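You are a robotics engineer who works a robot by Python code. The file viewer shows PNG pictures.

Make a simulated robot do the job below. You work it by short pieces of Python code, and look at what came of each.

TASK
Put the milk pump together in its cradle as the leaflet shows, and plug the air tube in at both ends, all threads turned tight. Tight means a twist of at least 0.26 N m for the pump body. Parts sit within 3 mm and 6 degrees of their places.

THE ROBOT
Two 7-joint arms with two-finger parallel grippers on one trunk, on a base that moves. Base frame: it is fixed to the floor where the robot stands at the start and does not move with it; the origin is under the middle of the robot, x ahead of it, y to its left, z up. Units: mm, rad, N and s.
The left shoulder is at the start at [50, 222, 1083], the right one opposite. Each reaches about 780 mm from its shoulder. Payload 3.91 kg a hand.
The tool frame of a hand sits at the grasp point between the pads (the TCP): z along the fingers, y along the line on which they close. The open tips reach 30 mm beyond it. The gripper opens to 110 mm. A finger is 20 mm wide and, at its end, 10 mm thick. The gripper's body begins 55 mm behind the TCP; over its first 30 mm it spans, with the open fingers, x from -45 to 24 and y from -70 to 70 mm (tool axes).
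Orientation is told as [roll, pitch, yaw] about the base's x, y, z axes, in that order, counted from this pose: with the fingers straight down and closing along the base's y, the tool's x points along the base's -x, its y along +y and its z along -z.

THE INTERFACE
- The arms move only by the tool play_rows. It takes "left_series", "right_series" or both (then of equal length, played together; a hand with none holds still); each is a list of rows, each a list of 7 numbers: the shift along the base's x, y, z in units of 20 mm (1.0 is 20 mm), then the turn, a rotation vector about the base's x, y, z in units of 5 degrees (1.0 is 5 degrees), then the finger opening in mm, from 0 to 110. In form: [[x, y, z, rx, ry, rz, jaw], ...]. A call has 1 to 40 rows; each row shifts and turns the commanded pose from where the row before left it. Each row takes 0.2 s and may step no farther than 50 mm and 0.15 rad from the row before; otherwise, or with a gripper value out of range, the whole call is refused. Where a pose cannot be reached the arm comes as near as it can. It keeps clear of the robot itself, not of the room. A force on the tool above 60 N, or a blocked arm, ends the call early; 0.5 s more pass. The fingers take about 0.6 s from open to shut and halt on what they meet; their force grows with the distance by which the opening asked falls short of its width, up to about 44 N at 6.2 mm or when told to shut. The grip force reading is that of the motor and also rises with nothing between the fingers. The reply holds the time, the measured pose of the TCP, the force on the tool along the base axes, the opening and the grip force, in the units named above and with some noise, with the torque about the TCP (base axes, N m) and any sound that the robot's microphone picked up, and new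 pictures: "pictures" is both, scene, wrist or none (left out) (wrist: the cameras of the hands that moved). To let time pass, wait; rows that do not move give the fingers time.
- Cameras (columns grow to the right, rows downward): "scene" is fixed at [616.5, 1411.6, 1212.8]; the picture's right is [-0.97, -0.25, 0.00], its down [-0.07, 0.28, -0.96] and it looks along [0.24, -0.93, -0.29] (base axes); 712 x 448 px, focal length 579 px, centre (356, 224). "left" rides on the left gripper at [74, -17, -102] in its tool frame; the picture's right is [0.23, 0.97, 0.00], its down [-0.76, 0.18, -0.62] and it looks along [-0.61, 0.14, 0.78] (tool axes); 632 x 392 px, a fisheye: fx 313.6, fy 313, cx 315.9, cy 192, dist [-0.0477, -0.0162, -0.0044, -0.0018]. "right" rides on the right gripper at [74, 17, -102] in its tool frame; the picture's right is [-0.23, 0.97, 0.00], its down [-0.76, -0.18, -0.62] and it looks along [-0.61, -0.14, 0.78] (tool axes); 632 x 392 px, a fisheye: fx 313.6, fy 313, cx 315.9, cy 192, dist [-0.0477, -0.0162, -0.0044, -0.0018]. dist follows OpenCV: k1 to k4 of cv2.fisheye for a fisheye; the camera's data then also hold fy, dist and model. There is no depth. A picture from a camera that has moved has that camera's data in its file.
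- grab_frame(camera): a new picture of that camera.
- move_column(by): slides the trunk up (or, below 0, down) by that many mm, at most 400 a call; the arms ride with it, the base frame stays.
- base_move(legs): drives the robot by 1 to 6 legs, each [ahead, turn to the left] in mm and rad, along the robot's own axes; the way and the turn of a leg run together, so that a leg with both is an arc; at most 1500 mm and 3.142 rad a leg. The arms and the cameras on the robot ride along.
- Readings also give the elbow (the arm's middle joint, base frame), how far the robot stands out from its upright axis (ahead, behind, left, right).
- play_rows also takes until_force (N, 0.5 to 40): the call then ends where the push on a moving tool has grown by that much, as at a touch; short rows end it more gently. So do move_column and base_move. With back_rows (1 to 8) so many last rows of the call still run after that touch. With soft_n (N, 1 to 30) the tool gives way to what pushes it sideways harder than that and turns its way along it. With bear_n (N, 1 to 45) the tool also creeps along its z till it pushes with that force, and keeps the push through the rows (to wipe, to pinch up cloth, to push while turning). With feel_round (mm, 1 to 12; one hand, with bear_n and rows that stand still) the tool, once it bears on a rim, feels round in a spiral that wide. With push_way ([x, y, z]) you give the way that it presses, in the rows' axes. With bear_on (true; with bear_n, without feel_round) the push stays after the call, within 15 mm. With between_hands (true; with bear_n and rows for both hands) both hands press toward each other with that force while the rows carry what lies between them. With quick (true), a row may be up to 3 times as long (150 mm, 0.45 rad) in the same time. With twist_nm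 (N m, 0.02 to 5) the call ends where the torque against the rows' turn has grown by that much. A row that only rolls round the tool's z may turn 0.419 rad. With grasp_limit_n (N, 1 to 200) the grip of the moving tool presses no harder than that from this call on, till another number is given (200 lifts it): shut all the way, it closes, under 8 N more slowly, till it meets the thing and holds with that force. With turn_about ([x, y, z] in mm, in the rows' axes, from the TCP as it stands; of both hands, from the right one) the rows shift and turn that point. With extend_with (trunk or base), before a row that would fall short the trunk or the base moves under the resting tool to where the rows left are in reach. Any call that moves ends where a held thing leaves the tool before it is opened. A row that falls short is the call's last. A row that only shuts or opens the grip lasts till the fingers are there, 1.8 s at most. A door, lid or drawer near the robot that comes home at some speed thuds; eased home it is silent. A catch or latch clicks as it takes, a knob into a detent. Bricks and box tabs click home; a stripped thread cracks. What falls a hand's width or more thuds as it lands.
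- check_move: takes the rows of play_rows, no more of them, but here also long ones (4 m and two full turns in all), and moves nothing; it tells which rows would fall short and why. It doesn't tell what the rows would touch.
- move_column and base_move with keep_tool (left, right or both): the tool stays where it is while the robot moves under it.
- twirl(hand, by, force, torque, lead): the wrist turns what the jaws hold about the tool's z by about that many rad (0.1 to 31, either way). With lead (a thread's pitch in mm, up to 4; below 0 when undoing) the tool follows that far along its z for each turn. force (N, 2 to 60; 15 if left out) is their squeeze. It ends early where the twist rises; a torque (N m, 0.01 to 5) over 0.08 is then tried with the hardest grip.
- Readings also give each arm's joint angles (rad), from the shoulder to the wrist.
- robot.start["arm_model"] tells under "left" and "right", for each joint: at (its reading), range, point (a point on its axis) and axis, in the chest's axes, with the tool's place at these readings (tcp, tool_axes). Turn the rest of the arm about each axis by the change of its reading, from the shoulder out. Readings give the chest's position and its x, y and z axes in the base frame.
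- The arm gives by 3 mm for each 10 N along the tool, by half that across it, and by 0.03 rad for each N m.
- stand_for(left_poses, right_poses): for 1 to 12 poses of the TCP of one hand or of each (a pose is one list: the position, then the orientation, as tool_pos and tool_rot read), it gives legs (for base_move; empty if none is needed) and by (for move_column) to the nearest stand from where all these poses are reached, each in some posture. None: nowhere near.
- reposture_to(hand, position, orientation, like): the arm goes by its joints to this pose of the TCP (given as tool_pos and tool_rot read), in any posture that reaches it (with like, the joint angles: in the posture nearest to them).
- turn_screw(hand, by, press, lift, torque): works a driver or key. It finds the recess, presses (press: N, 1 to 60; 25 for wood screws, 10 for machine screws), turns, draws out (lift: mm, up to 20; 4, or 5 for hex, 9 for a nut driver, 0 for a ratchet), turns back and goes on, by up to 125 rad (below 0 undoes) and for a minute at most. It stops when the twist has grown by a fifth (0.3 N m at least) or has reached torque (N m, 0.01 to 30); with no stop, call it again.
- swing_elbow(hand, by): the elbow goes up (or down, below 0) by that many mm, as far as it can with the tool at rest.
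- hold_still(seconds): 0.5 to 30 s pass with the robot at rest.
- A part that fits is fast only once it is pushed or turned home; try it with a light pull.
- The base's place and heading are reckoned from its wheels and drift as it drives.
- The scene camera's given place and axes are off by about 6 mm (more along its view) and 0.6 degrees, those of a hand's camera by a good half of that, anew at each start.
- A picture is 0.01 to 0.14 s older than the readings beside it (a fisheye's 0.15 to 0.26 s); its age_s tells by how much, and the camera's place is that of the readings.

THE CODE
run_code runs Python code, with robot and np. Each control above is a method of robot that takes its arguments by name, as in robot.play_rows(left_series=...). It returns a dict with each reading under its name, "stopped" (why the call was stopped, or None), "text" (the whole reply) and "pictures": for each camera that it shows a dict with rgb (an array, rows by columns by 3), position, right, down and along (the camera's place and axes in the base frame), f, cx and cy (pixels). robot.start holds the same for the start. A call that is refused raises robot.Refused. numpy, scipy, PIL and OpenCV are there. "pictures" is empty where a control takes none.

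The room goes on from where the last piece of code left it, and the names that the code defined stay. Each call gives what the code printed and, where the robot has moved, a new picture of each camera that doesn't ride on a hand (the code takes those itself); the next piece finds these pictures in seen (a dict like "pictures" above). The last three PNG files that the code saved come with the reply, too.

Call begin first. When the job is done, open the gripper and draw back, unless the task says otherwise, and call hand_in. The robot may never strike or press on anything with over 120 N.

Request:
begin()

```text
The code runs in /workdir/runs/start0.
clock: 0.0
left_tool_pos: [339.7, 39.3, 1100.9]
left_tool_rot: [-0.002, -0.003, 0.0]
left_contact_force: [-0.6, -0.5, 0.5]
left_wrist_torque: [0.03, 0.01, 0.02]
left_finger_gap: 110.2
left_grasp_force: 0.1
left_joint angles: [2.011, 0.379, -1.36, 1.78, -1.079, 1.827, -1.63]
left_elbow: [304.1, 315.5, 1207.6]
right_tool_pos: [294.5, -174.6, 1139.1]
right_tool_rot: [0.001, 0.0, 0.001]
right_contact_force: [0.1, -1.2, 0.0]
right_wrist_torque: [-0.02, 0.01, 0.0]
right_finger_gap: 110.1
right_grasp_force: 0.0
right_joint angles: [2.079, 0.81, -1.23, 2.005, -0.895, 2.011, -1.728]
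right_elbow: [237.4, -424.8, 1195.0]
trunk travel left (down, up): [-325.0, 157.0]
robot x, y, heading: [-3.7, -0.8, 0.006]
stands out: [385.0, 293.0, 373.0, 491.0]
chest position: [0.3, -0.7, 1084.3]
chest axes: [[1.0, 0.0, 0.0], [0.0, 1.0, 0.0], [0.0, 0.0, 1.0]]
at 0 s; pictures: scene
```

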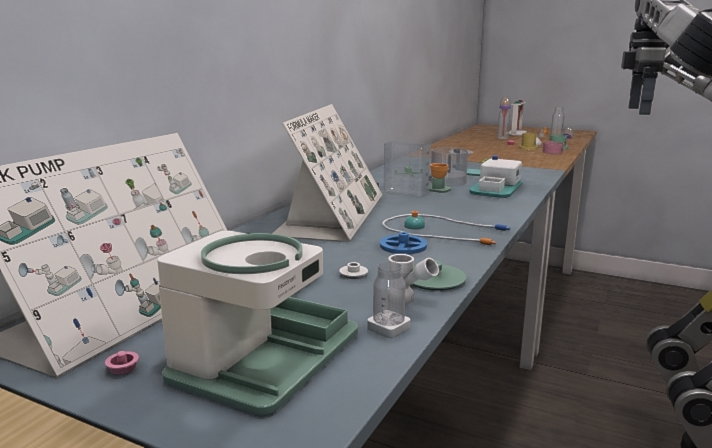

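```python
from PIL import Image
import cv2, json
print(robot.start.keys())
print(robot.start['arm_model'])
def save(p,name,scale=1):
    im=Image.fromarray(p['rgb'])
    if scale!=1: im=im.resize((int(im.width*scale),int(im.height*scale)),Image.LANCZOS)
    im.save(name)
for c in ['scene','left','right']:
    r=robot.grab_frame(camera=c)
    p=r['pictures'][c]
    print({k:v for k,v in p.items() if k!='rgb'})
    save(p,c+'.png',2)
```

```text
dict_keys(['stopped', 'text', 'clock', 'left_tool_pos', 'left_tool_rot', 'left_contact_force', 'left_wrist_torque', 'left_finger_gap', 'left_grasp_force', 'left_joint angles', 'left_elbow', 'right_tool_pos', 'right_tool_rot', 'right_contact_force', 'right_wrist_torque', 'right_finger_gap', 'right_grasp_force', 'right_joint angles', 'right_elbow', 'trunk travel left (down, up)', 'robot x, y, heading', 'stands out', 'chest position', 'chest axes', 'pictures', 'arm_model'])
{'left': {'at': [2.01044, 0.37839, -1.35926, 1.78041, -1.07879, 1.82649, -1.63014], 'range': [[-1.15192, 2.96706], [-0.40143, 2.56563], [-2.56563, 2.56563], [0.03491, 2.51327], [-2.86234, 2.86234], [-2.00713, 2.00713], [-3.00197, 3.00197]], 'point': [[50.0, 157.8, 0.0], [50.0, 222.2, 0.0], [125.1, 255.2, 35.3], [305.0, 314.0, 124.6], [327.7, 228.4, 157.1], [338.9, 39.4, 206.9], [339.0, 39.3, 151.9]], 'axis': [[0.0, -1.0, 0.0], [-0.4256, 0.0, 0.9049], [-0.8409, -0.3694, -0.3955], [0.4863, -0.1951, -0.8517], [-0.0572, 0.9655, -0.2539], [0.9982, 0.0596, 0.0017], [-0.0018, 0.0009, 1.0]], 'slides': [False, False, False, False, False, False, False], 'tcp': [339.3, 39.2, 16.9], 'tool_axes': [[-1.0, -0.0003, -0.0018], [-0.0003, 1.0, -0.0009], [0.0018, -0.0009, -1.0]]}, 'right': {'at': [2.07851, 0.81036, -1.23028, 2.00469, -0.89483, 2.00992, -1.72718], 'range': [[-1.15192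, 2.96706], [-0.40143, 2.56563], [-2.56563, 2.56563], [0.03491, 2.51327], [-2.86234, 2.86234], [-2.00713, 2.00713], [-3.00197, 3.00197]], 'point': [[50.0, -157.8, 0.0], [50.0, -222.2, 0.0], [103.8, -286.9, 29.9], [237.9, -424.9, 112.2], [265.5, -350.2, 162.7], [293.1, -175.1, 246.0], [293.1, -175.1, 191.0]], 'axis': [[0.0, -1.0, 0.0], [0.4862, 0.0, -0.8738], [0.6023, -0.7245, 0.3351], [-0.6698, -0.2302, 0.706], [0.141, 0.894, 0.4253], [-0.9878, 0.1558, 0.0], [0.0001, 0.0001, -1.0]], 'slides': [False, False, False, False, False, False, False], 'tcp': [293.1, -175.1, 56.0], 'tool_axes': [[-1.0, 0.0, -0.0001], [0.0, 1.0, 0.0001], [0.0001, 0.0001, -1.0]]}}
{'position': array([ 616.5, 1411.6, 1212.8]), 'right': array([-0.9681, -0.2505,  0.    ]), 'down': array([-0.0724,  0.2799, -0.9573]), 'along': array([ 0.2398, -0.9268, -0.2891]), 'f': 578.7, 'cx': 356.0, 'cy': 224.0, 'age_s': 0.083}
{'position': array([ 265.2,   21.7, 1200.4]), 'right': array([-2.276e-01,  9.738e-01, -6.000e-04]), 'down': array([0.7608, 0.1781, 0.6241]), 'along': array([ 0.6078,  0.1416, -0.7814]), 'f': 313.6, 'cx': 315.9, 'cy': 192.0, 'fy': 313.0, 'dist': array([-0.0477, -0.0162, -0.0044, -0.0018]), 'model': 'fisheye', 'age_s': 0.202}
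{'position': array([ 219.1, -157.9, 1240.2]), 'right': array([ 2.272e-01,  9.739e-01, -4.000e-04]), 'down': array([ 0.762 , -0.1774,  0.6228]), 'along': array([ 0.6065, -0.1418, -0.7823]), 'f': 313.6, 'cx': 315.9, 'cy': 192.0, 'fy': 313.0, 'dist': array([-0.0477, -0.0162, -0.0044, -0.0018]), 'model': 'fisheye', 'age_s': 0.246}
at 0 s; pictures: scene.png, left.png, right.png
```

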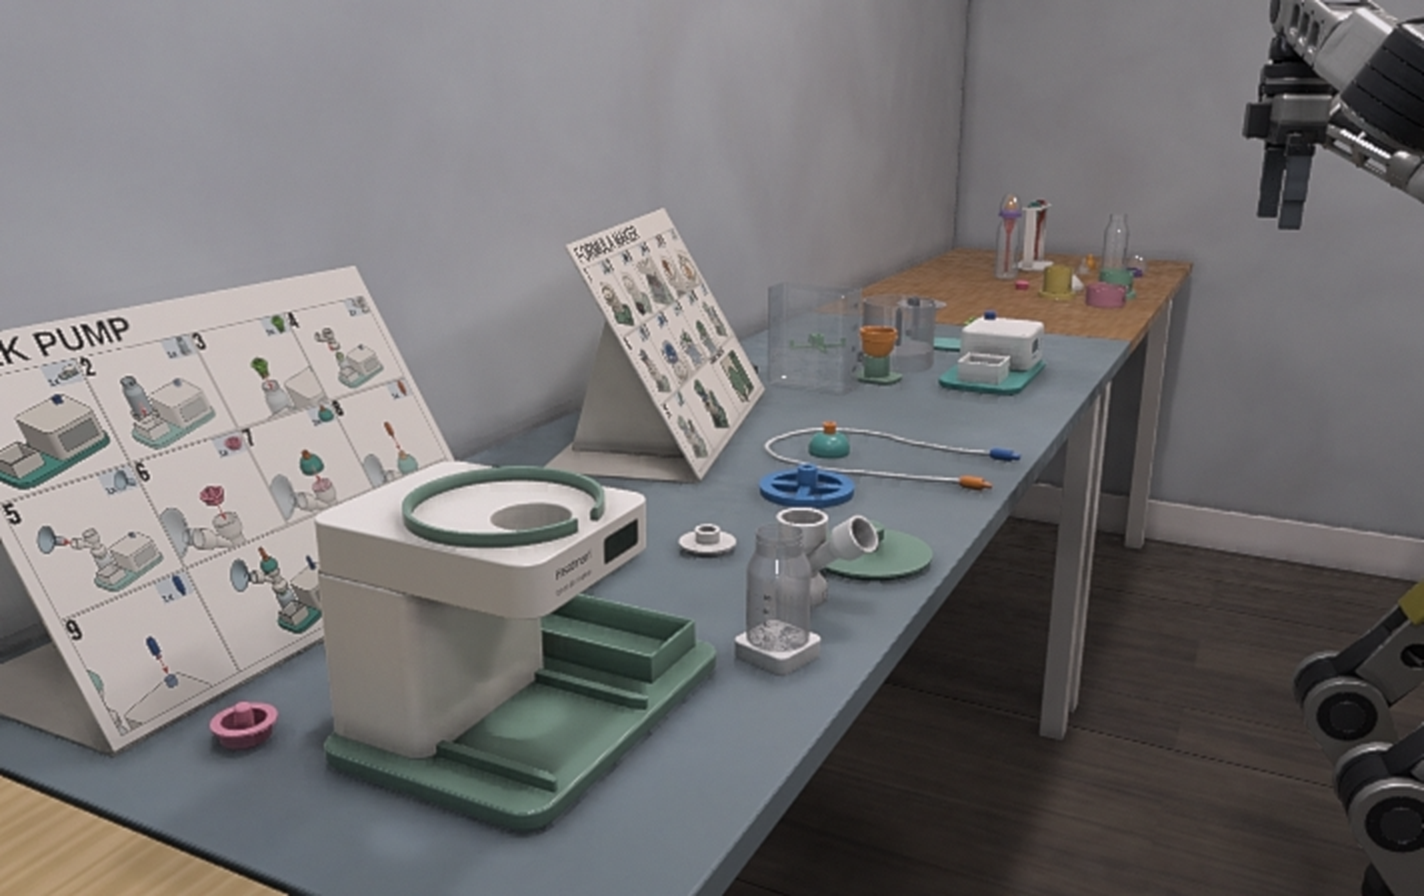

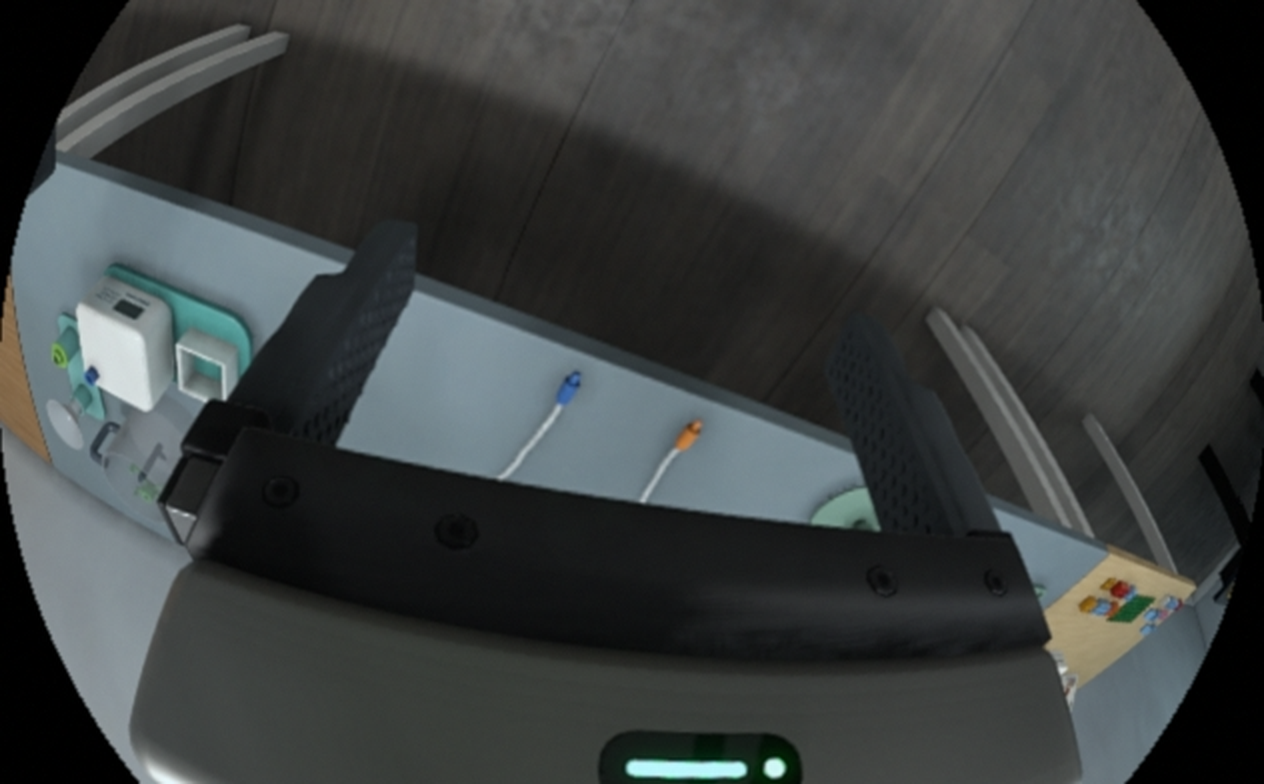

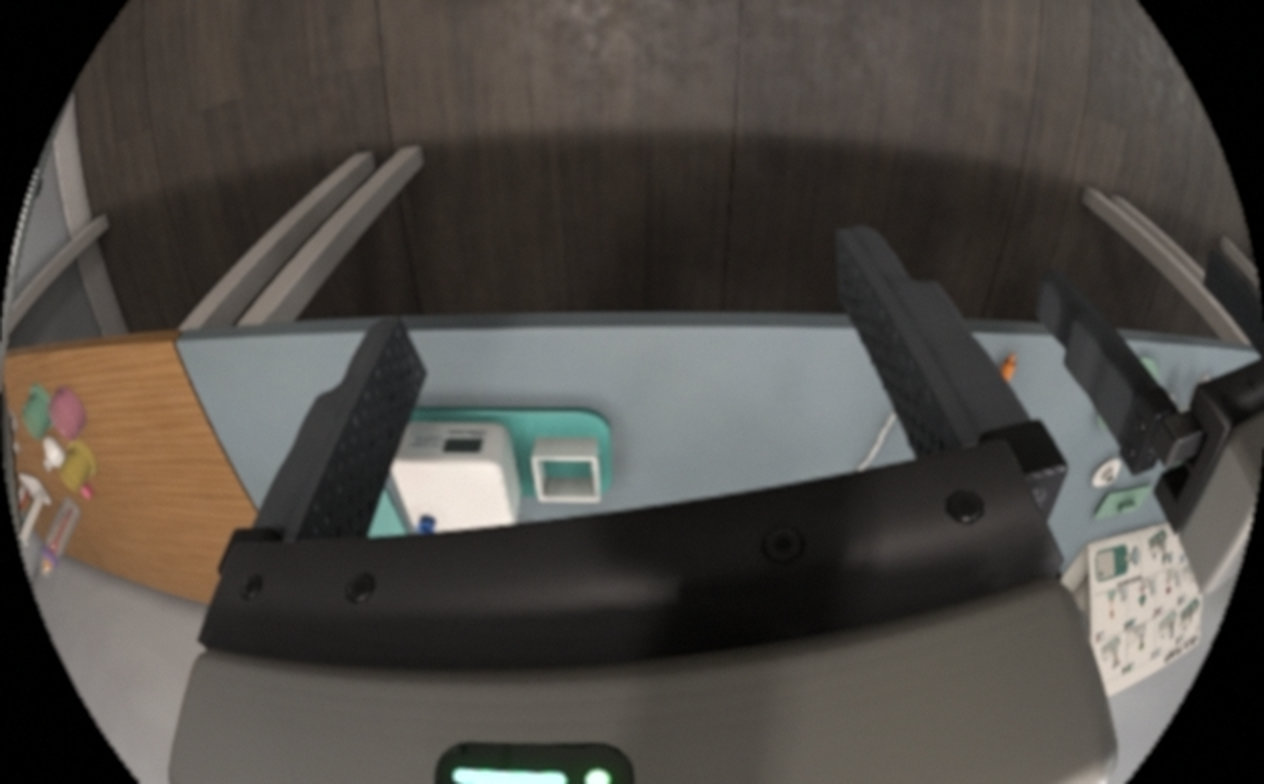

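```python
import numpy as np
from scipy.spatial.transform import Rotation as Rot
np.set_printoptions(precision=2,suppress=True,linewidth=160)
def ray(p,u,v):
    if p.get('model')=='fisheye':
        x=(u-p['cx'])/p['f']; y=(v-p['cy'])/p['fy']
        td=np.hypot(x,y); th=td; k=p['dist']
        for _ in range(20):
            fv=th*(1+k[0]*th**2+k[1]*th**4+k[2]*th**6+k[3]*th**8)-td
            df=1+3*k[0]*th**2+5*k[1]*th**4+7*k[2]*th**6+9*k[3]*th**8
            th-=fv/df
        s=np.sin(th)/td if td>1e-9 else 1
        d=np.array([x*s,y*s,np.cos(th)])
    else:
        d=np.array([(u-p['cx'])/p['f'],(v-p['cy'])/p['f'],1.]); d/=np.linalg.norm(d)
    w=d[0]*np.array(p['right'])+d[1]*np.array(p['down'])+d[2]*np.array(p['along'])
    return np.array(p['position'],float),w/np.linalg.norm(w)
def proj(p,X):
    X=np.atleast_2d(np.array(X,float))-np.array(p['position'])
    x=X@np.array(p['right']);y=X@np.array(p['down']);z=X@np.array(p['along'])
    if p.get('model')=='fisheye':
        r=np.hypot(x,y);th=np.arctan2(r,z);k=p['dist']
        td=th*(1+k[0]*th**2+k[1]*th**4+k[2]*th**6+k[3]*th**8)
        r=np.maximum(r,1e-9)
        return np.stack([p['cx']+p['f']*td*x/r,p['cy']+p['fy']*td*y/r],-1).squeeze()
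    return np.stack([p['cx']+p['f']*x/z,p['cy']+p['f']*y/z],-1).squeeze()
def onz(p,u,v,z):
    o,d=ray(p,u,v); return o+d*(z-o[2])/d[2]
def tri(obs):
    A=np.zeros((3,3));b=np.zeros(3);R=[]
    for p,u,v in obs:
        o,d=ray(p,u,v);M=np.eye(3)-np.outer(d,d);A+=M;b+=M@o;R.append((o,M))
    X=np.linalg.solve(A,b)
    return X,[round(float(np.linalg.norm(M@(X-o))),2) for o,M in R]
def grab(c,n=1):
    ps=[robot.grab_frame(camera=c)['pictures'][c] for _ in range(n)]
    p=dict(ps[-1]); 
    if n>1:
        p['rgb']=np.mean([q['rgb'].astype(float) for q in ps],0).round().astype(np.uint8)
        for k in ['position','right','down','along']:
            p[k]=np.mean([q[k] for q in ps],0)
    return p
def crop(p,box,name,scale=4,grid=0):
    x0,y0,x1,y1=box
    im=cv2.resize(p['rgb'][y0:y1,x0:x1],None,fx=scale,fy=scale,interpolation=cv2.INTER_CUBIC)
    if grid:
        for x in range((x0//grid+1)*grid,x1,grid):
            X=int((x-x0+.5)*scale); cv2.line(im,(X,0),(X,8),(255,255,0),1); cv2.putText(im,str(x),(X-10,20),0,0.4,(255,255,0),1)
        for y in range((y0//grid+1)*grid,y1,grid):
            Y=int((y-y0+.5)*scale); cv2.line(im,(0,Y),(8,Y),(255,255,0),1); cv2.putText(im,str(y),(10,Y+4),0,0.4,(255,255,0),1)
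    Image.fromarray(im).save(name)
S0=grab('scene',5)
crop(S0,(0,125,240,385),'a.png',4)
crop(S0,(330,130,560,345),'b.png',5,20)
```

```text
at 0 s; pictures: a.png, b.png
```

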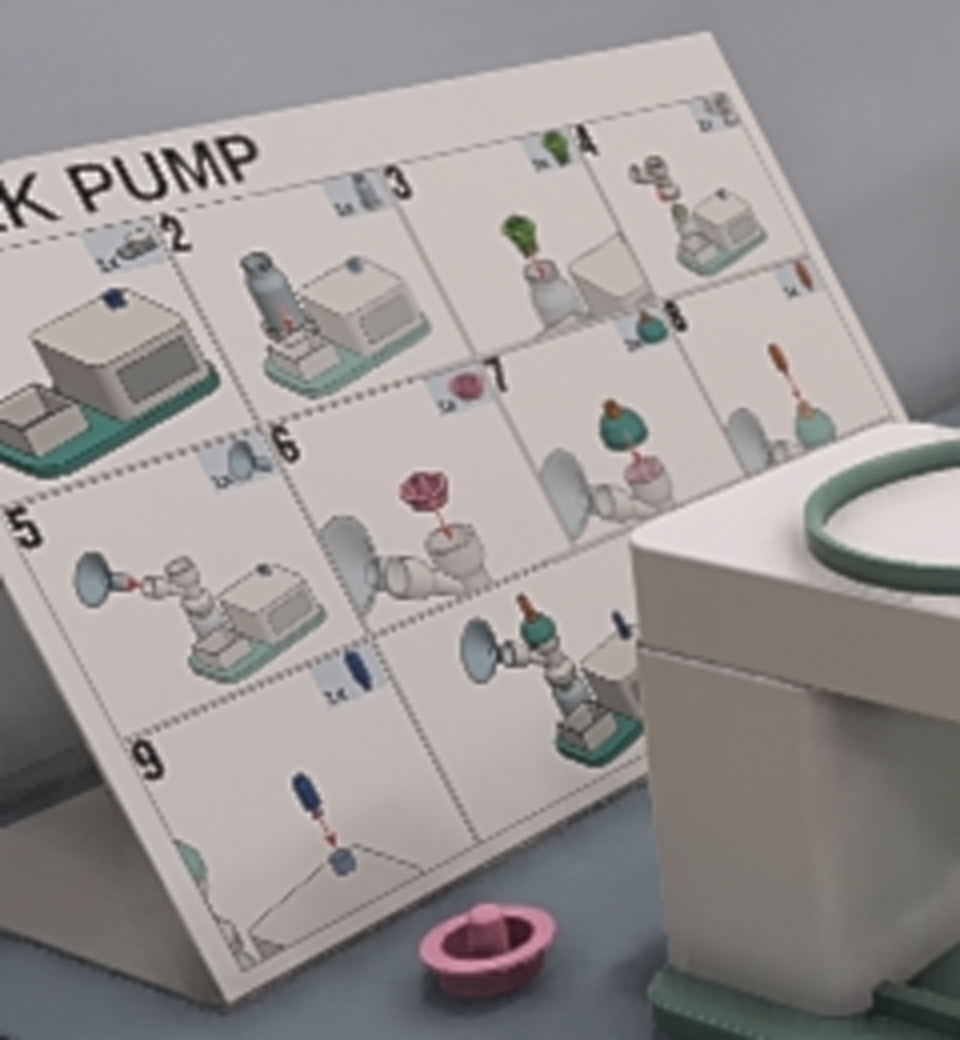

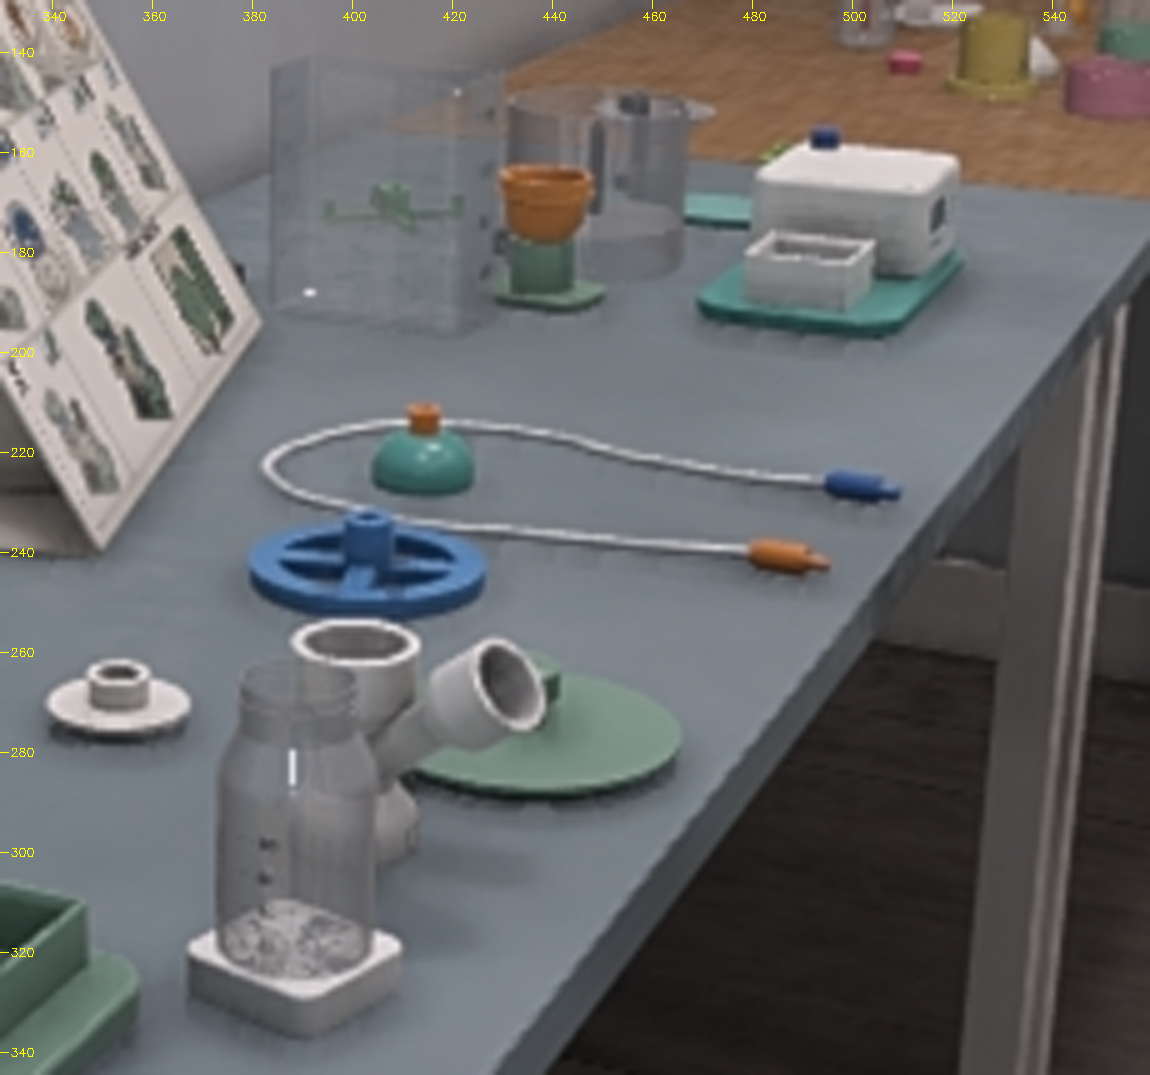

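```python
L0=grab('left',3);R0=grab('right',3)
print(tri([(S0,502,227),(L0,284.5,194.5)]))
print(tri([(S0,486,241),(L0,344,218)]))
print(tri([(S0,494.5,157),(L0,46,188),(R0,213.5,262)]))
for z in [740,750,760,800]:
  print(z)
  for n,(u,v) in dict(bottle=(389,328),body=(403,298),cap=(414,226),pink=(122,370),cradle=(491,190),edge1=(350,447),edge2=(560,172),leaf=(57,375),fm=(265,405),disc=(438,279),wheel=(403,247)).items():
    print(n,onz(S0,u,v,z))
```

```text
(array([603.6 ,  43.73, 800.43]), [8.14, 8.14])
(array([635.73, 156.54, 798.34]), [8.92, 8.92])
(array([ 640.84, -458.8 ,  872.72]), [14.05, 11.63, 9.15])
740
bottle [792.42 498.29 740.  ]
body [791.04 364.52 740.  ]
cap [ 846.95 -125.99  740.  ]
pink [1162.7   738.96  740.  ]
cradle [ 653.48 -622.25  740.  ]
edge1 [775.97 825.02 740.  ]
edge2 [  395.41 -1010.26   740.  ]
leaf [1249.17  776.09  740.  ]
fm [913.26 769.01 740.  ]
disc [735.6  247.65 740.  ]
wheel [845.27  58.84 740.  ]
750
bottle [788.7  517.61 750.  ]
body [787.35 386.66 750.  ]
cap [842.07 -93.47 750.  ]
pink [1151.15  753.19  750.  ]
cradle [ 652.7  -579.23  750.  ]
edge1 [772.6  837.42 750.  ]
edge2 [ 400.09 -959.04  750.  ]
leaf [1235.79  789.53  750.  ]
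fm [906.98 782.6  750.  ]
disc [733.08 272.27 750.  ]
wheel [840.44  87.46 750.  ]
760
bottle [784.98 536.93 760.  ]
body [783.66 408.81 760.  ]
cap [837.2  -60.95 760.  ]
pink [1139.59  767.41  760.  ]
cradle [ 651.92 -536.22  760.  ]
edge1 [769.23 849.83 760.  ]
edge2 [ 404.76 -907.82  760.  ]
leaf [1222.41  802.98  760.  ]
fm [900.71 796.19 760.  ]
disc [730.56 296.89 760.  ]
wheel [835.6  116.07 760.  ]
800
bottle [770.1  614.19 800.  ]
body [768.89 497.4  800.  ]
cap [817.7   69.14 800.  ]
pink [1093.38  824.32  800.  ]
cradle [ 648.79 -364.15  800.  ]
edge1 [755.74 899.46 800.  ]
edge2 [ 423.47 -702.92  800.  ]
leaf [1168.88  856.74  800.  ]
fm [875.6  850.55 800.  ]
disc [720.48 395.36 800.  ]
wheel [816.24 230.51 800.  ]
at 0 s; pictures: none, as the robot has not moved
```

```python
Rz0=np.diag([-1.,1,-1])
def rpy2R(r): return Rot.from_euler('xyz',r).as_matrix()@Rz0
def R2rpy(R): return Rot.from_matrix(R@Rz0.T).as_euler('xyz')
def rv(v,deg=None):
    v=np.array(v,float)
    if deg is not None: v=v/np.linalg.norm(v)*np.radians(deg)
    return Rot.from_rotvec(v).as_matrix()
ST={'r':robot.start}
JAW={'left':110.,'right':110.}
def upd(r):
    ST['r']={**ST['r'],**r}; return r
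def pos(h): return np.array(ST['r'][h+'_tool_pos'],float)
def ori(h): return rpy2R(ST['r'][h+'_tool_rot'])
def base(): return np.array(ST['r']['robot x, y, heading'],float)
def show(h=None):
    r=ST['r']
    for s in ([h] if h else ['left','right']):
        print(s,'pos',r[s+'_tool_pos'],'rot',r[s+'_tool_rot'],'F',r[s+'_contact_force'],'T',r[s+'_wrist_torque'],'gap',r[s+'_finger_gap'],'gf',r[s+'_grasp_force'],'q',r[s+'_joint angles'],'elb',r[s+'_elbow'])
    print('  stopped:',r['stopped'],'| base',r['robot x, y, heading'],'chest z',r['chest position'][2],'out',r['stands out'],'t',r['clock'])
def mkrows(h,P=None,R=None,jaw=None,step=30,astep=0.1,n=None,P0=None,R0=None):
    P0=pos(h) if P0 is None else P0; R0=ori(h) if R0 is None else R0
    d=np.zeros(3) if P is None else np.array(P,float)-P0
    w=np.zeros(3) if R is None else Rot.from_matrix(R@R0.T).as_rotvec()
    if n is None: n=int(max(1,np.ceil(np.linalg.norm(d)/step),np.ceil(np.linalg.norm(w)/astep)))
    j=JAW[h] if jaw is None else jaw
    return [list(map(float,list(d/n/20)+list(np.degrees(w)/n/5)+[j])) for _ in range(n)]
def play(h,rows,**kw):
    r=None
    for i in range(0,len(rows),40):
        r=upd(robot.play_rows(**{h+'_series':rows[i:i+40]},**kw))
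        JAW[h]=rows[min(len(rows),i+40)-1][6]
        if r['stopped']: print('STOP:',r['stopped']); break
    return r
def move(h,P=None,R=None,jaw=None,step=30,astep=0.1,n=None,**kw):
    return play(h,mkrows(h,P,R,jaw,step,astep,n),**kw)
def rel(h,d,jaw=None,step=20,n=None,**kw):
    return move(h,pos(h)+np.array(d,float),None,jaw,step,n=n,**kw)
def check(h,P=None,R=None,n=None):
    rows=mkrows(h,P,R,None,50,0.15,n)
    if len(rows)>40: rows=mkrows(h,P,R,None,n=40)
    r=robot.check_move(**{h+'_series':rows}); print(r['text']); return r
def jaw(h,j,n=1,**kw): return play(h,[[0,0,0,0,0,0,float(j)]]*n,**kw)
def drive(legs,**kw):
    r=upd(robot.base_move(legs=[[float(a),float(b)] for a,b in legs],**kw)); print('drive',r['stopped'],r['robot x, y, heading']); return r
def extra(r):
    for l in r['text'].split('\n'):
        k=l.split(':')[0]
        if k not in ST['r']: print('  >',l)
r=drive([[0,-0.21],[120,0]])
print(r['text'])
```

```text
drive None [119.2, -20.1, -0.212]
clock: 2.3
left_tool_pos: [458.0, -59.1, 1098.9]
left_tool_rot: [-0.003, -0.002, -0.21]
left_contact_force: [-0.5, -0.8, -1.0]
left_wrist_torque: [0.01, -0.01, 0.0]
left_finger_gap: 110.2
left_grasp_force: 0.1
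left_joint angles: [2.011, 0.377, -1.36, 1.78, -1.079, 1.826, -1.63]
left_elbow: [484.2, 216.9, 1206.8]
right_tool_pos: [369.4, -256.8, 1139.4]
right_tool_rot: [0.0, 0.0, -0.207]
right_contact_force: [-0.3, 0.2, -0.8]
right_wrist_torque: [0.0, 0.0, 0.02]
right_finger_gap: 110.1
right_grasp_force: 0.1
right_joint angles: [2.079, 0.812, -1.229, 2.005, -0.894, 2.011, -1.726]
right_elbow: [264.0, -490.5, 1192.9]
trunk travel left (down, up): [-325.0, 157.0]
robot x, y, heading: [119.2, -20.1, -0.212]
stands out: [386.0, 293.0, 372.0, 491.0]
chest position: [117.9, -25.3, 1083.9]
chest axes: [[0.9783, -0.2071, -0.0004], [0.2071, 0.9783, 0.0], [0.0003, -0.0001, 1.0]]
at 2 s; pictures: scene
```

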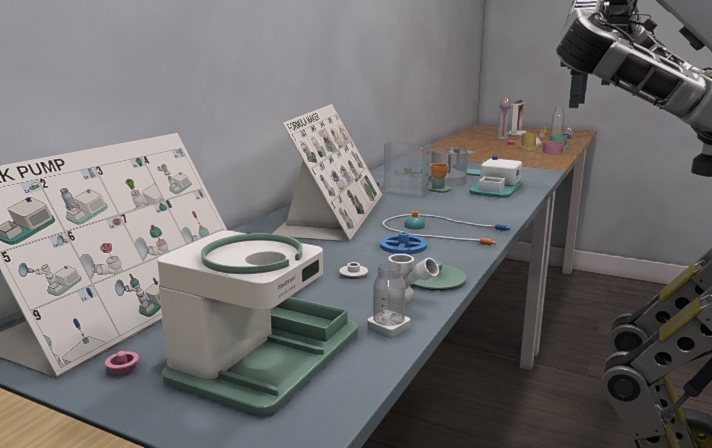

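```python
H=-0.21
RH=rv([0,0,H])
def W(w,u,z): return RH@np.array([w,u,z],float)
def T(X): return (RH.T@np.array(X,float).T).T
def O(yaw=0,pitch=0,roll=0):
    # degrees, in table frame; pitch>0 fingers point away from robot; roll>0 fingers point to the left; yaw applied first (about the tool axis)
    return RH@rv([np.radians(roll),0,0])@rv([0,-np.radians(pitch),0])@rv([0,0,np.radians(yaw)])@Rz0
def both(PL,RL,PR,RR,step=30,astep=0.1,jl=None,jr=None,**kw):
    n=max(len(mkrows('left',PL,RL,None,step,astep)),len(mkrows('right',PR,RR,None,step,astep)))
    a=mkrows('left',PL,RL,jl,n=n);b=mkrows('right',PR,RR,jr,n=n)
    r=upd(robot.play_rows(left_series=a,right_series=b,**kw)); JAW['left']=a[-1][6];JAW['right']=b[-1][6]
    if r['stopped']: print('STOP',r['stopped'])
    return r
PIC={}
def look(h,name,n=3,scale=2,flip=False):
    robot.hold_still(seconds=0.5)
    p=grab(h,n); PIC[name]=p
    r=upd(robot.hold_still(seconds=0.5))
    p['tp']=pos(h);p['tR']=ori(h);p['hand']=h
    im=p['rgb'][::-1,::-1] if flip else p['rgb']
    Image.fromarray(cv2.resize(im,None,fx=scale,fy=scale,interpolation=cv2.INTER_CUBIC)).save(name+'.png')
    return p
print(T(pos('left')),T(pos('right')))
check('left',W(620,200,1100),O(0,25));check('right',W(620,-330,1100),O(0,25))
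both(W(620,200,1100),O(0,25),W(620,-330,1100),O(0,25)); show()
look('left','l1',flip=True);look('right','r1',flip=True)
```

```text
[ 460.26   37.67 1098.9 ] [ 414.82 -174.15 1139.4 ]
every row is in reach
every row is in reach
left pos [648.5, 67.8, 1102.5] rot [0.001, -0.434, -0.208] F [-0.1, 0.6, -0.6] T [-0.01, -0.02, -0.01] gap 110.2 gf 0.1 q [1.981, 0.782, -1.478, 1.707, -1.58, 1.648, -2.218] elb [452.9, 331.7, 1176.0]
right pos [535.9, -453.5, 1100.3] rot [0.001, -0.438, -0.209] F [0.9, 0.4, 0.0] T [-0.04, -0.01, 0.02] gap 110.1 gf 0.1 q [2.061, 1.07, -1.592, 1.651, -1.543, 1.593, -2.559] elb [208.4, -530.7, 1158.4]
  stopped: None | base [117.5, -22.9, -0.212] chest z 1084.4 out [520.0, 293.0, 482.0, 535.0] t 5.2
at 7 s; pictures: scene, l1.png, r1.png
```

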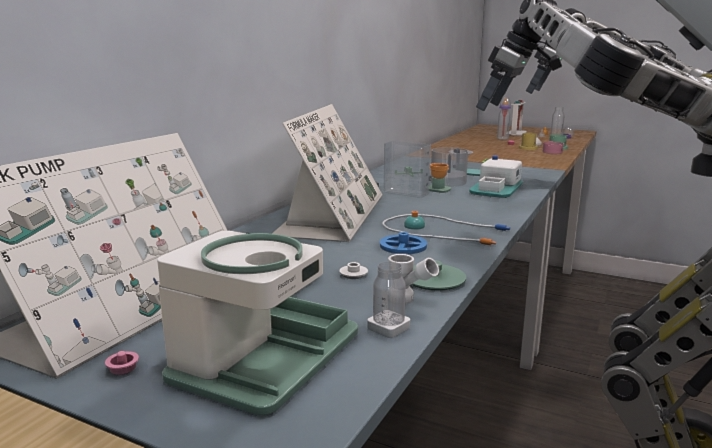

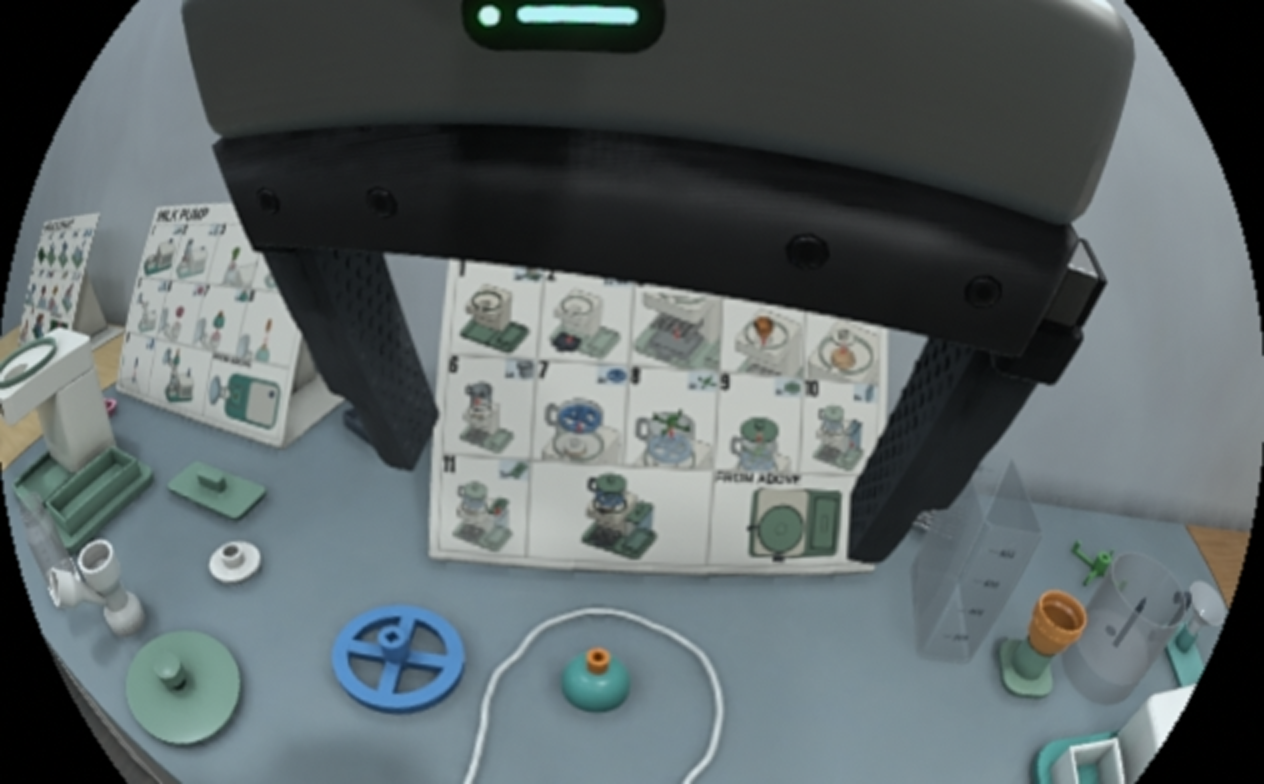

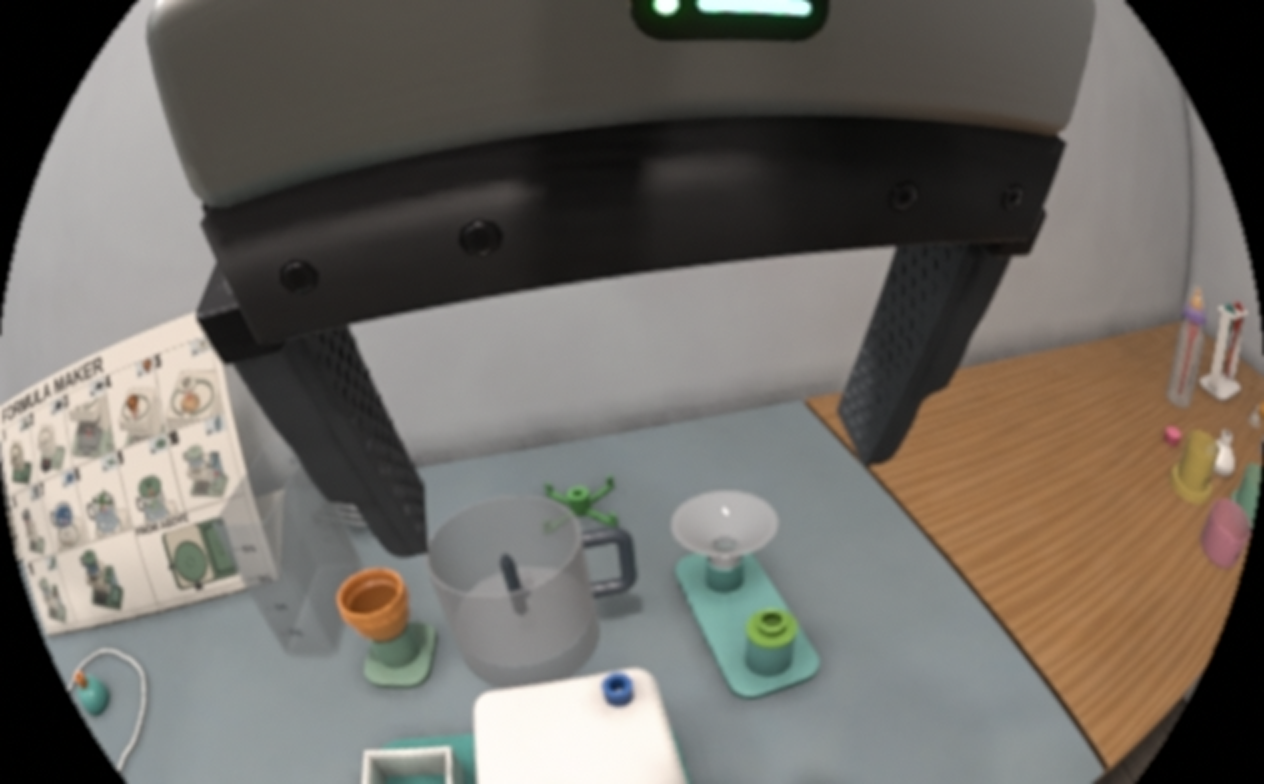

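```python
def fl(u,v,s=2): return (631-(u+.5)/s+.5, 391-(v+.5)/s+.5)   # flipped display px -> raw px
l1=PIC['l1'];r1=PIC['r1']
def tT(obs):
    X,e=tri(obs); return T(X),e
print('cap top',tT([(l1,*fl(597,656)),(S0,414.5,211.5),(r1,*fl(80,678))]))
print('blue socket',tT([(r1,*fl(618,685)),(L0,45,188),(R0,213.5,261)]))
for n,(u,v) in dict(leafL=(431,556),leafR=(873,570),wheel=(398,660),cap=(596,690),disc=(184,690),body=(125,618),white=(235,563),pink=(108,408),mleafR=(282,445),mleafL=(120,390),tank=(945,640),cone=(1025,675),jug=(1110,665),pocket=(1090,775)).items():
    print(n,T(onz(l1,*fl(u,v),800)))
for n,(u,v) in dict(leafR=(275,582),tank=(310,635),cone=(398,660),jug=(528,635),shield=(725,582),valve=(768,660),wall=(600,438),tabR=(1100,765)).items():
    print(n,T(onz(r1,*fl(u,v),800)))
crop({'rgb':l1['rgb'][::-1,::-1]},(50,95,170,230),'a.png',8)
```

```text
cap top (array([788.48, 224.92, 823.58]), [9.65, 9.2, 8.01])
blue socket (array([ 740.43, -328.28,  850.57]), [2.55, 1.78, 4.26])
leafL [856.74 397.03 800.  ]
leafR [956.81  10.25 800.  ]
wheel [741.12 369.65 800.  ]
cap [767.13 227.4  800.  ]
disc [623.74 509.28 800.  ]
body [644.67 617.2  800.  ]
white [765.62 559.9  800.  ]
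pink [893.64 993.28 800.  ]
mleafR [947.29 644.12 800.  ]
mleafL [ 942.26 1024.29  800.  ]
tank [872.12 -52.58 800.  ]
cone [ 832.67 -133.01  800.  ]
jug [ 841.98 -254.74  800.  ]
pocket [ 709.32 -186.51  800.  ]
leafR [958.3  -14.23 800.  ]
tank [878.08 -72.61 800.  ]
cone [ 838.81 -161.6   800.  ]
jug [ 846.44 -269.4   800.  ]
shield [ 858.65 -431.98  800.  ]
valve [ 768.62 -434.98  800.  ]
wall [1126.43 -374.23  800.  ]
tabR [ 551.92 -612.92  800.  ]
at 7 s; pictures: a.png
```

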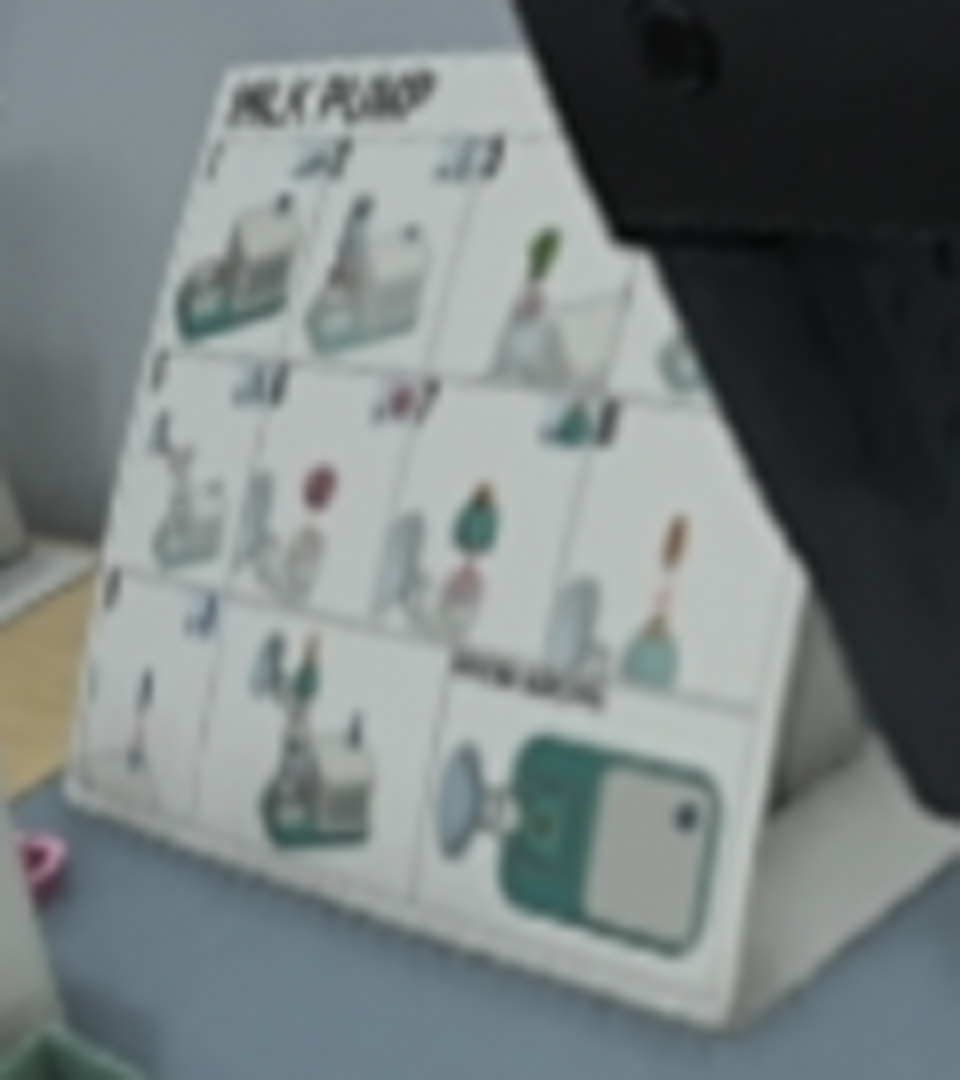

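```python
r=robot.grab_frame(camera='left'); print(r.keys()); print(r['text'])
A=[];B=[]
for i in range(10):
    r=upd(robot.hold_still(seconds=0.5)); A.append(r['left_tool_pos']+list(np.array(r['left_tool_rot'])*1000)+r['left_contact_force'])
    p=robot.grab_frame(camera='left')['pictures']['left']; B.append(list(p['position'])+list(p['along']*1000))
print(np.array(A));print(np.array(B))
print(r['text'])
```

```text
dict_keys(['stopped', 'text', 'taken', 'pictures'])
taken
[[ 648.6   67.7 1102.5    1.  -434.  -208.    -0.5   -0.7   -0.8]
 [ 648.6   67.7 1102.4    1.  -434.  -208.     0.1    1.3   -0.1]
 [ 648.5   67.7 1102.5    1.  -434.  -208.    -0.3   -0.3    0.7]
 [ 648.5   67.7 1102.4    1.  -434.  -208.    -0.1    0.7    0. ]
 [ 648.5   67.7 1102.4    1.  -434.  -208.     0.3   -1.1   -0.7]
 [ 648.5   67.7 1102.5    1.  -434.  -208.    -1.1    0.6    0.3]
 [ 648.5   67.7 1102.4    1.  -434.  -208.     0.3   -0.9   -0.2]
 [ 648.6   67.7 1102.5    1.  -434.  -208.    -0.5    0.     0.5]
 [ 648.5   67.7 1102.4    1.  -434.  -208.     1.3    0.8   -0.2]
 [ 648.5   67.7 1102.5    1.  -434.  -208.    -0.5   -0.6   -0.5]]
[[ 535.2   72.9 1163.1  890.4  -43.4 -453.1]
 [ 535.2   72.9 1163.   890.4  -43.5 -453.1]
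 [ 535.2   72.9 1163.1  890.4  -43.5 -453.1]
 [ 535.2   72.9 1163.   890.4  -43.5 -453.1]
 [ 535.2   72.9 1163.   890.4  -43.5 -453.1]
 [ 535.2   72.9 1163.1  890.4  -43.5 -453.1]
 [ 535.2   72.9 1163.   890.4  -43.5 -453.1]
 [ 535.2   72.9 1163.1  890.4  -43.5 -453.1]
 [ 535.2   72.9 1163.   890.4  -43.5 -453.1]
 [ 535.2   72.9 1163.1  890.4  -43.5 -453.1]]
clock: 12.3
left_tool_pos: [648.5, 67.7, 1102.5]
left_tool_rot: [0.001, -0.434, -0.208]
left_contact_force: [-0.5, -0.6, -0.5]
left_mean force: [-0.23, -0.51, -0.25]
left_wrist_torque: [0.03, 0.04, -0.03]
left_finger_gap: 110.2
left_grasp_force: 0.2
left_joint angles: [1.981, 0.782, -1.478, 1.707, -1.58, 1.648, -2.217]
left_elbow: [452.9, 331.7, 1176.0]
right_tool_pos: [536.0, -453.6, 1100.3]
right_tool_rot: [0.002, -0.436, -0.211]
right_contact_force: [0.0, 0.5, 0.9]
right_mean force: [-0.09, -0.12, -0.03]
right_wrist_torque: [-0.02, 0.0, 0.01]
right_finger_gap: 110.1
right_grasp_force: 0.1
right_joint angles: [2.061, 1.07, -1.592, 1.649, -1.541, 1.593, -2.559]
right_elbow: [208.4, -530.7, 1158.4]
trunk travel left (down, up): [-325.0, 157.0]
robot x, y, heading: [117.5, -22.9, -0.212]
stands out: [520.0, 293.0, 482.0, 535.0]
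chest position: [118.2, -25.3, 1084.4]
chest axes: [[0.9783, -0.2072, 0.0], [0.2072, 0.9783, 0.0], [0.0, 0.0, 1.0]]
at 12 s; pictures: scene
```

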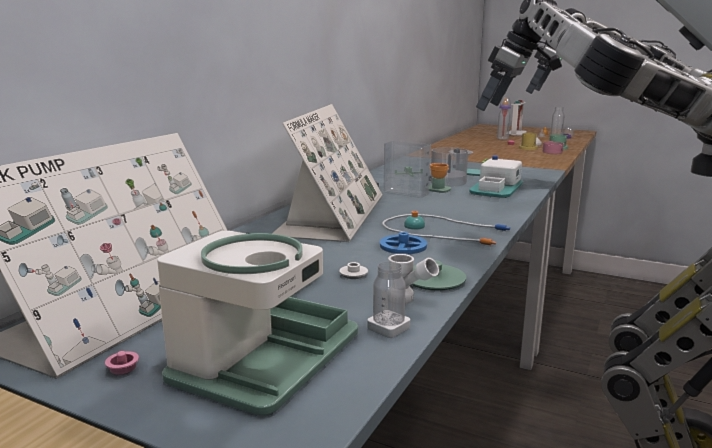

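```python
def camtool(p):
    Rc=np.stack([p['right'],p['down'],p['along']],1)
    return p['tR'].T@(p['position']-p['tp']), p['tR'].T@Rc
def sheet(names,fn,cols=3,flip=True,s=1):
    ims=[(PIC[n]['rgb'][::-1,::-1] if flip else PIC[n]['rgb']).copy() for n in names]
    for im,n in zip(ims,names): cv2.putText(im,n,(5,15),0,0.5,(255,255,0),1)
    while len(ims)%cols: ims.append(np.zeros_like(ims[0]))
    im=np.vstack([np.hstack(ims[i:i+cols]) for i in range(0,len(ims),cols)])
    if s!=1: im=cv2.resize(im,None,fx=s,fy=s,interpolation=cv2.INTER_CUBIC)
    Image.fromarray(im).save(fn)
def snap(h,name,n=3):
    upd(robot.hold_still(seconds=0.7))
    p=grab(h,n); PIC[name]=p
    p['tp']=pos(h);p['tR']=ori(h);p['hand']=h;p['gap']=ST['r'][h+'_finger_gap']
    return p
poses=[((700,220,1000),(0,25,0)),((720,220,930),(0,35,0)),((700,330,980),(-35,20,-10)),((700,110,980),(35,20,10)),((730,260,960),(-70,15,0)),((730,190,960),(60,15,0)),((680,220,940),(0,0,0)),((700,300,980),(0,30,-25)),((700,140,980),(0,30,25))]
for i,(P,o) in enumerate(poses):
    r=check('left',W(*P),O(*o))
    if 'every row' not in r['text']: continue
    move('left',W(*P),O(*o))
    p=snap('left',f'cl{i}'); print(i,T(pos('left')),camtool(p)[0],Rot.from_matrix(camtool(p)[1]).as_rotvec(degrees=True),ST['r']['left_elbow'])
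sheet([k for k in PIC if k.startswith('cl')],'a.png')
```

```text
every row is in reach
0 [699.63 219.88 997.6 ] [ 75.24 -18.96 -99.59] [-32.58 -25.86  73.82] [478.0, 311.2, 1132.9]
every row is in reach
1 [720.13 218.21 929.6 ] [  75.62  -17.1  -101.32] [-32.52 -25.62  73.73] [476.2, 323.9, 1096.4]
left hand would fall short: row 4, 5 (row 4: joint 7 at its end (1 is at the shoulder); short by 14.0 mm and 0.07 rad; another posture of the arm reaches the last pose; with extend_with the robot looks for a place from which the rows are in reach)
every row is in reach
3 [698.08 111.57 981.1 ] [ 75.78 -17.7  -99.54] [-32.46 -25.75  73.85] [506.4, 203.5, 1129.3]
left hand would fall short: row 8, 9, 10, 11, 12 (row 8: joint 7 at its end (1 is at the shoulder); short by 3.0 mm and 0.035 rad; another posture of the arm reaches the last pose; with extend_with the robot looks for a place from which the rows are in reach)
every row is in reach
5 [730.84 190.54 959.2 ] [  75.41  -18.35 -101.48] [-32.43 -25.74  73.7 ] [505.1, 247.3, 1101.4]
every row is in reach
6 [680.14 218.28 943.3 ] [ 72.68 -17.71 -99.  ] [-32.43 -25.64  73.84] [497.8, 269.9, 1101.0]
every row is in reach
7 [699.9  301.63 977.6 ] [  75.19  -17.44 -100.94] [-32.64 -25.83  73.7 ] [429.1, 387.5, 1071.4]
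every row is in reach
8 [701.24 138.93 979.  ] [  74.64  -18.31 -102.29] [-32.58 -25.83  73.68] [505.0, 215.9, 1126.6]
at 30 s; pictures: scene, a.png
```

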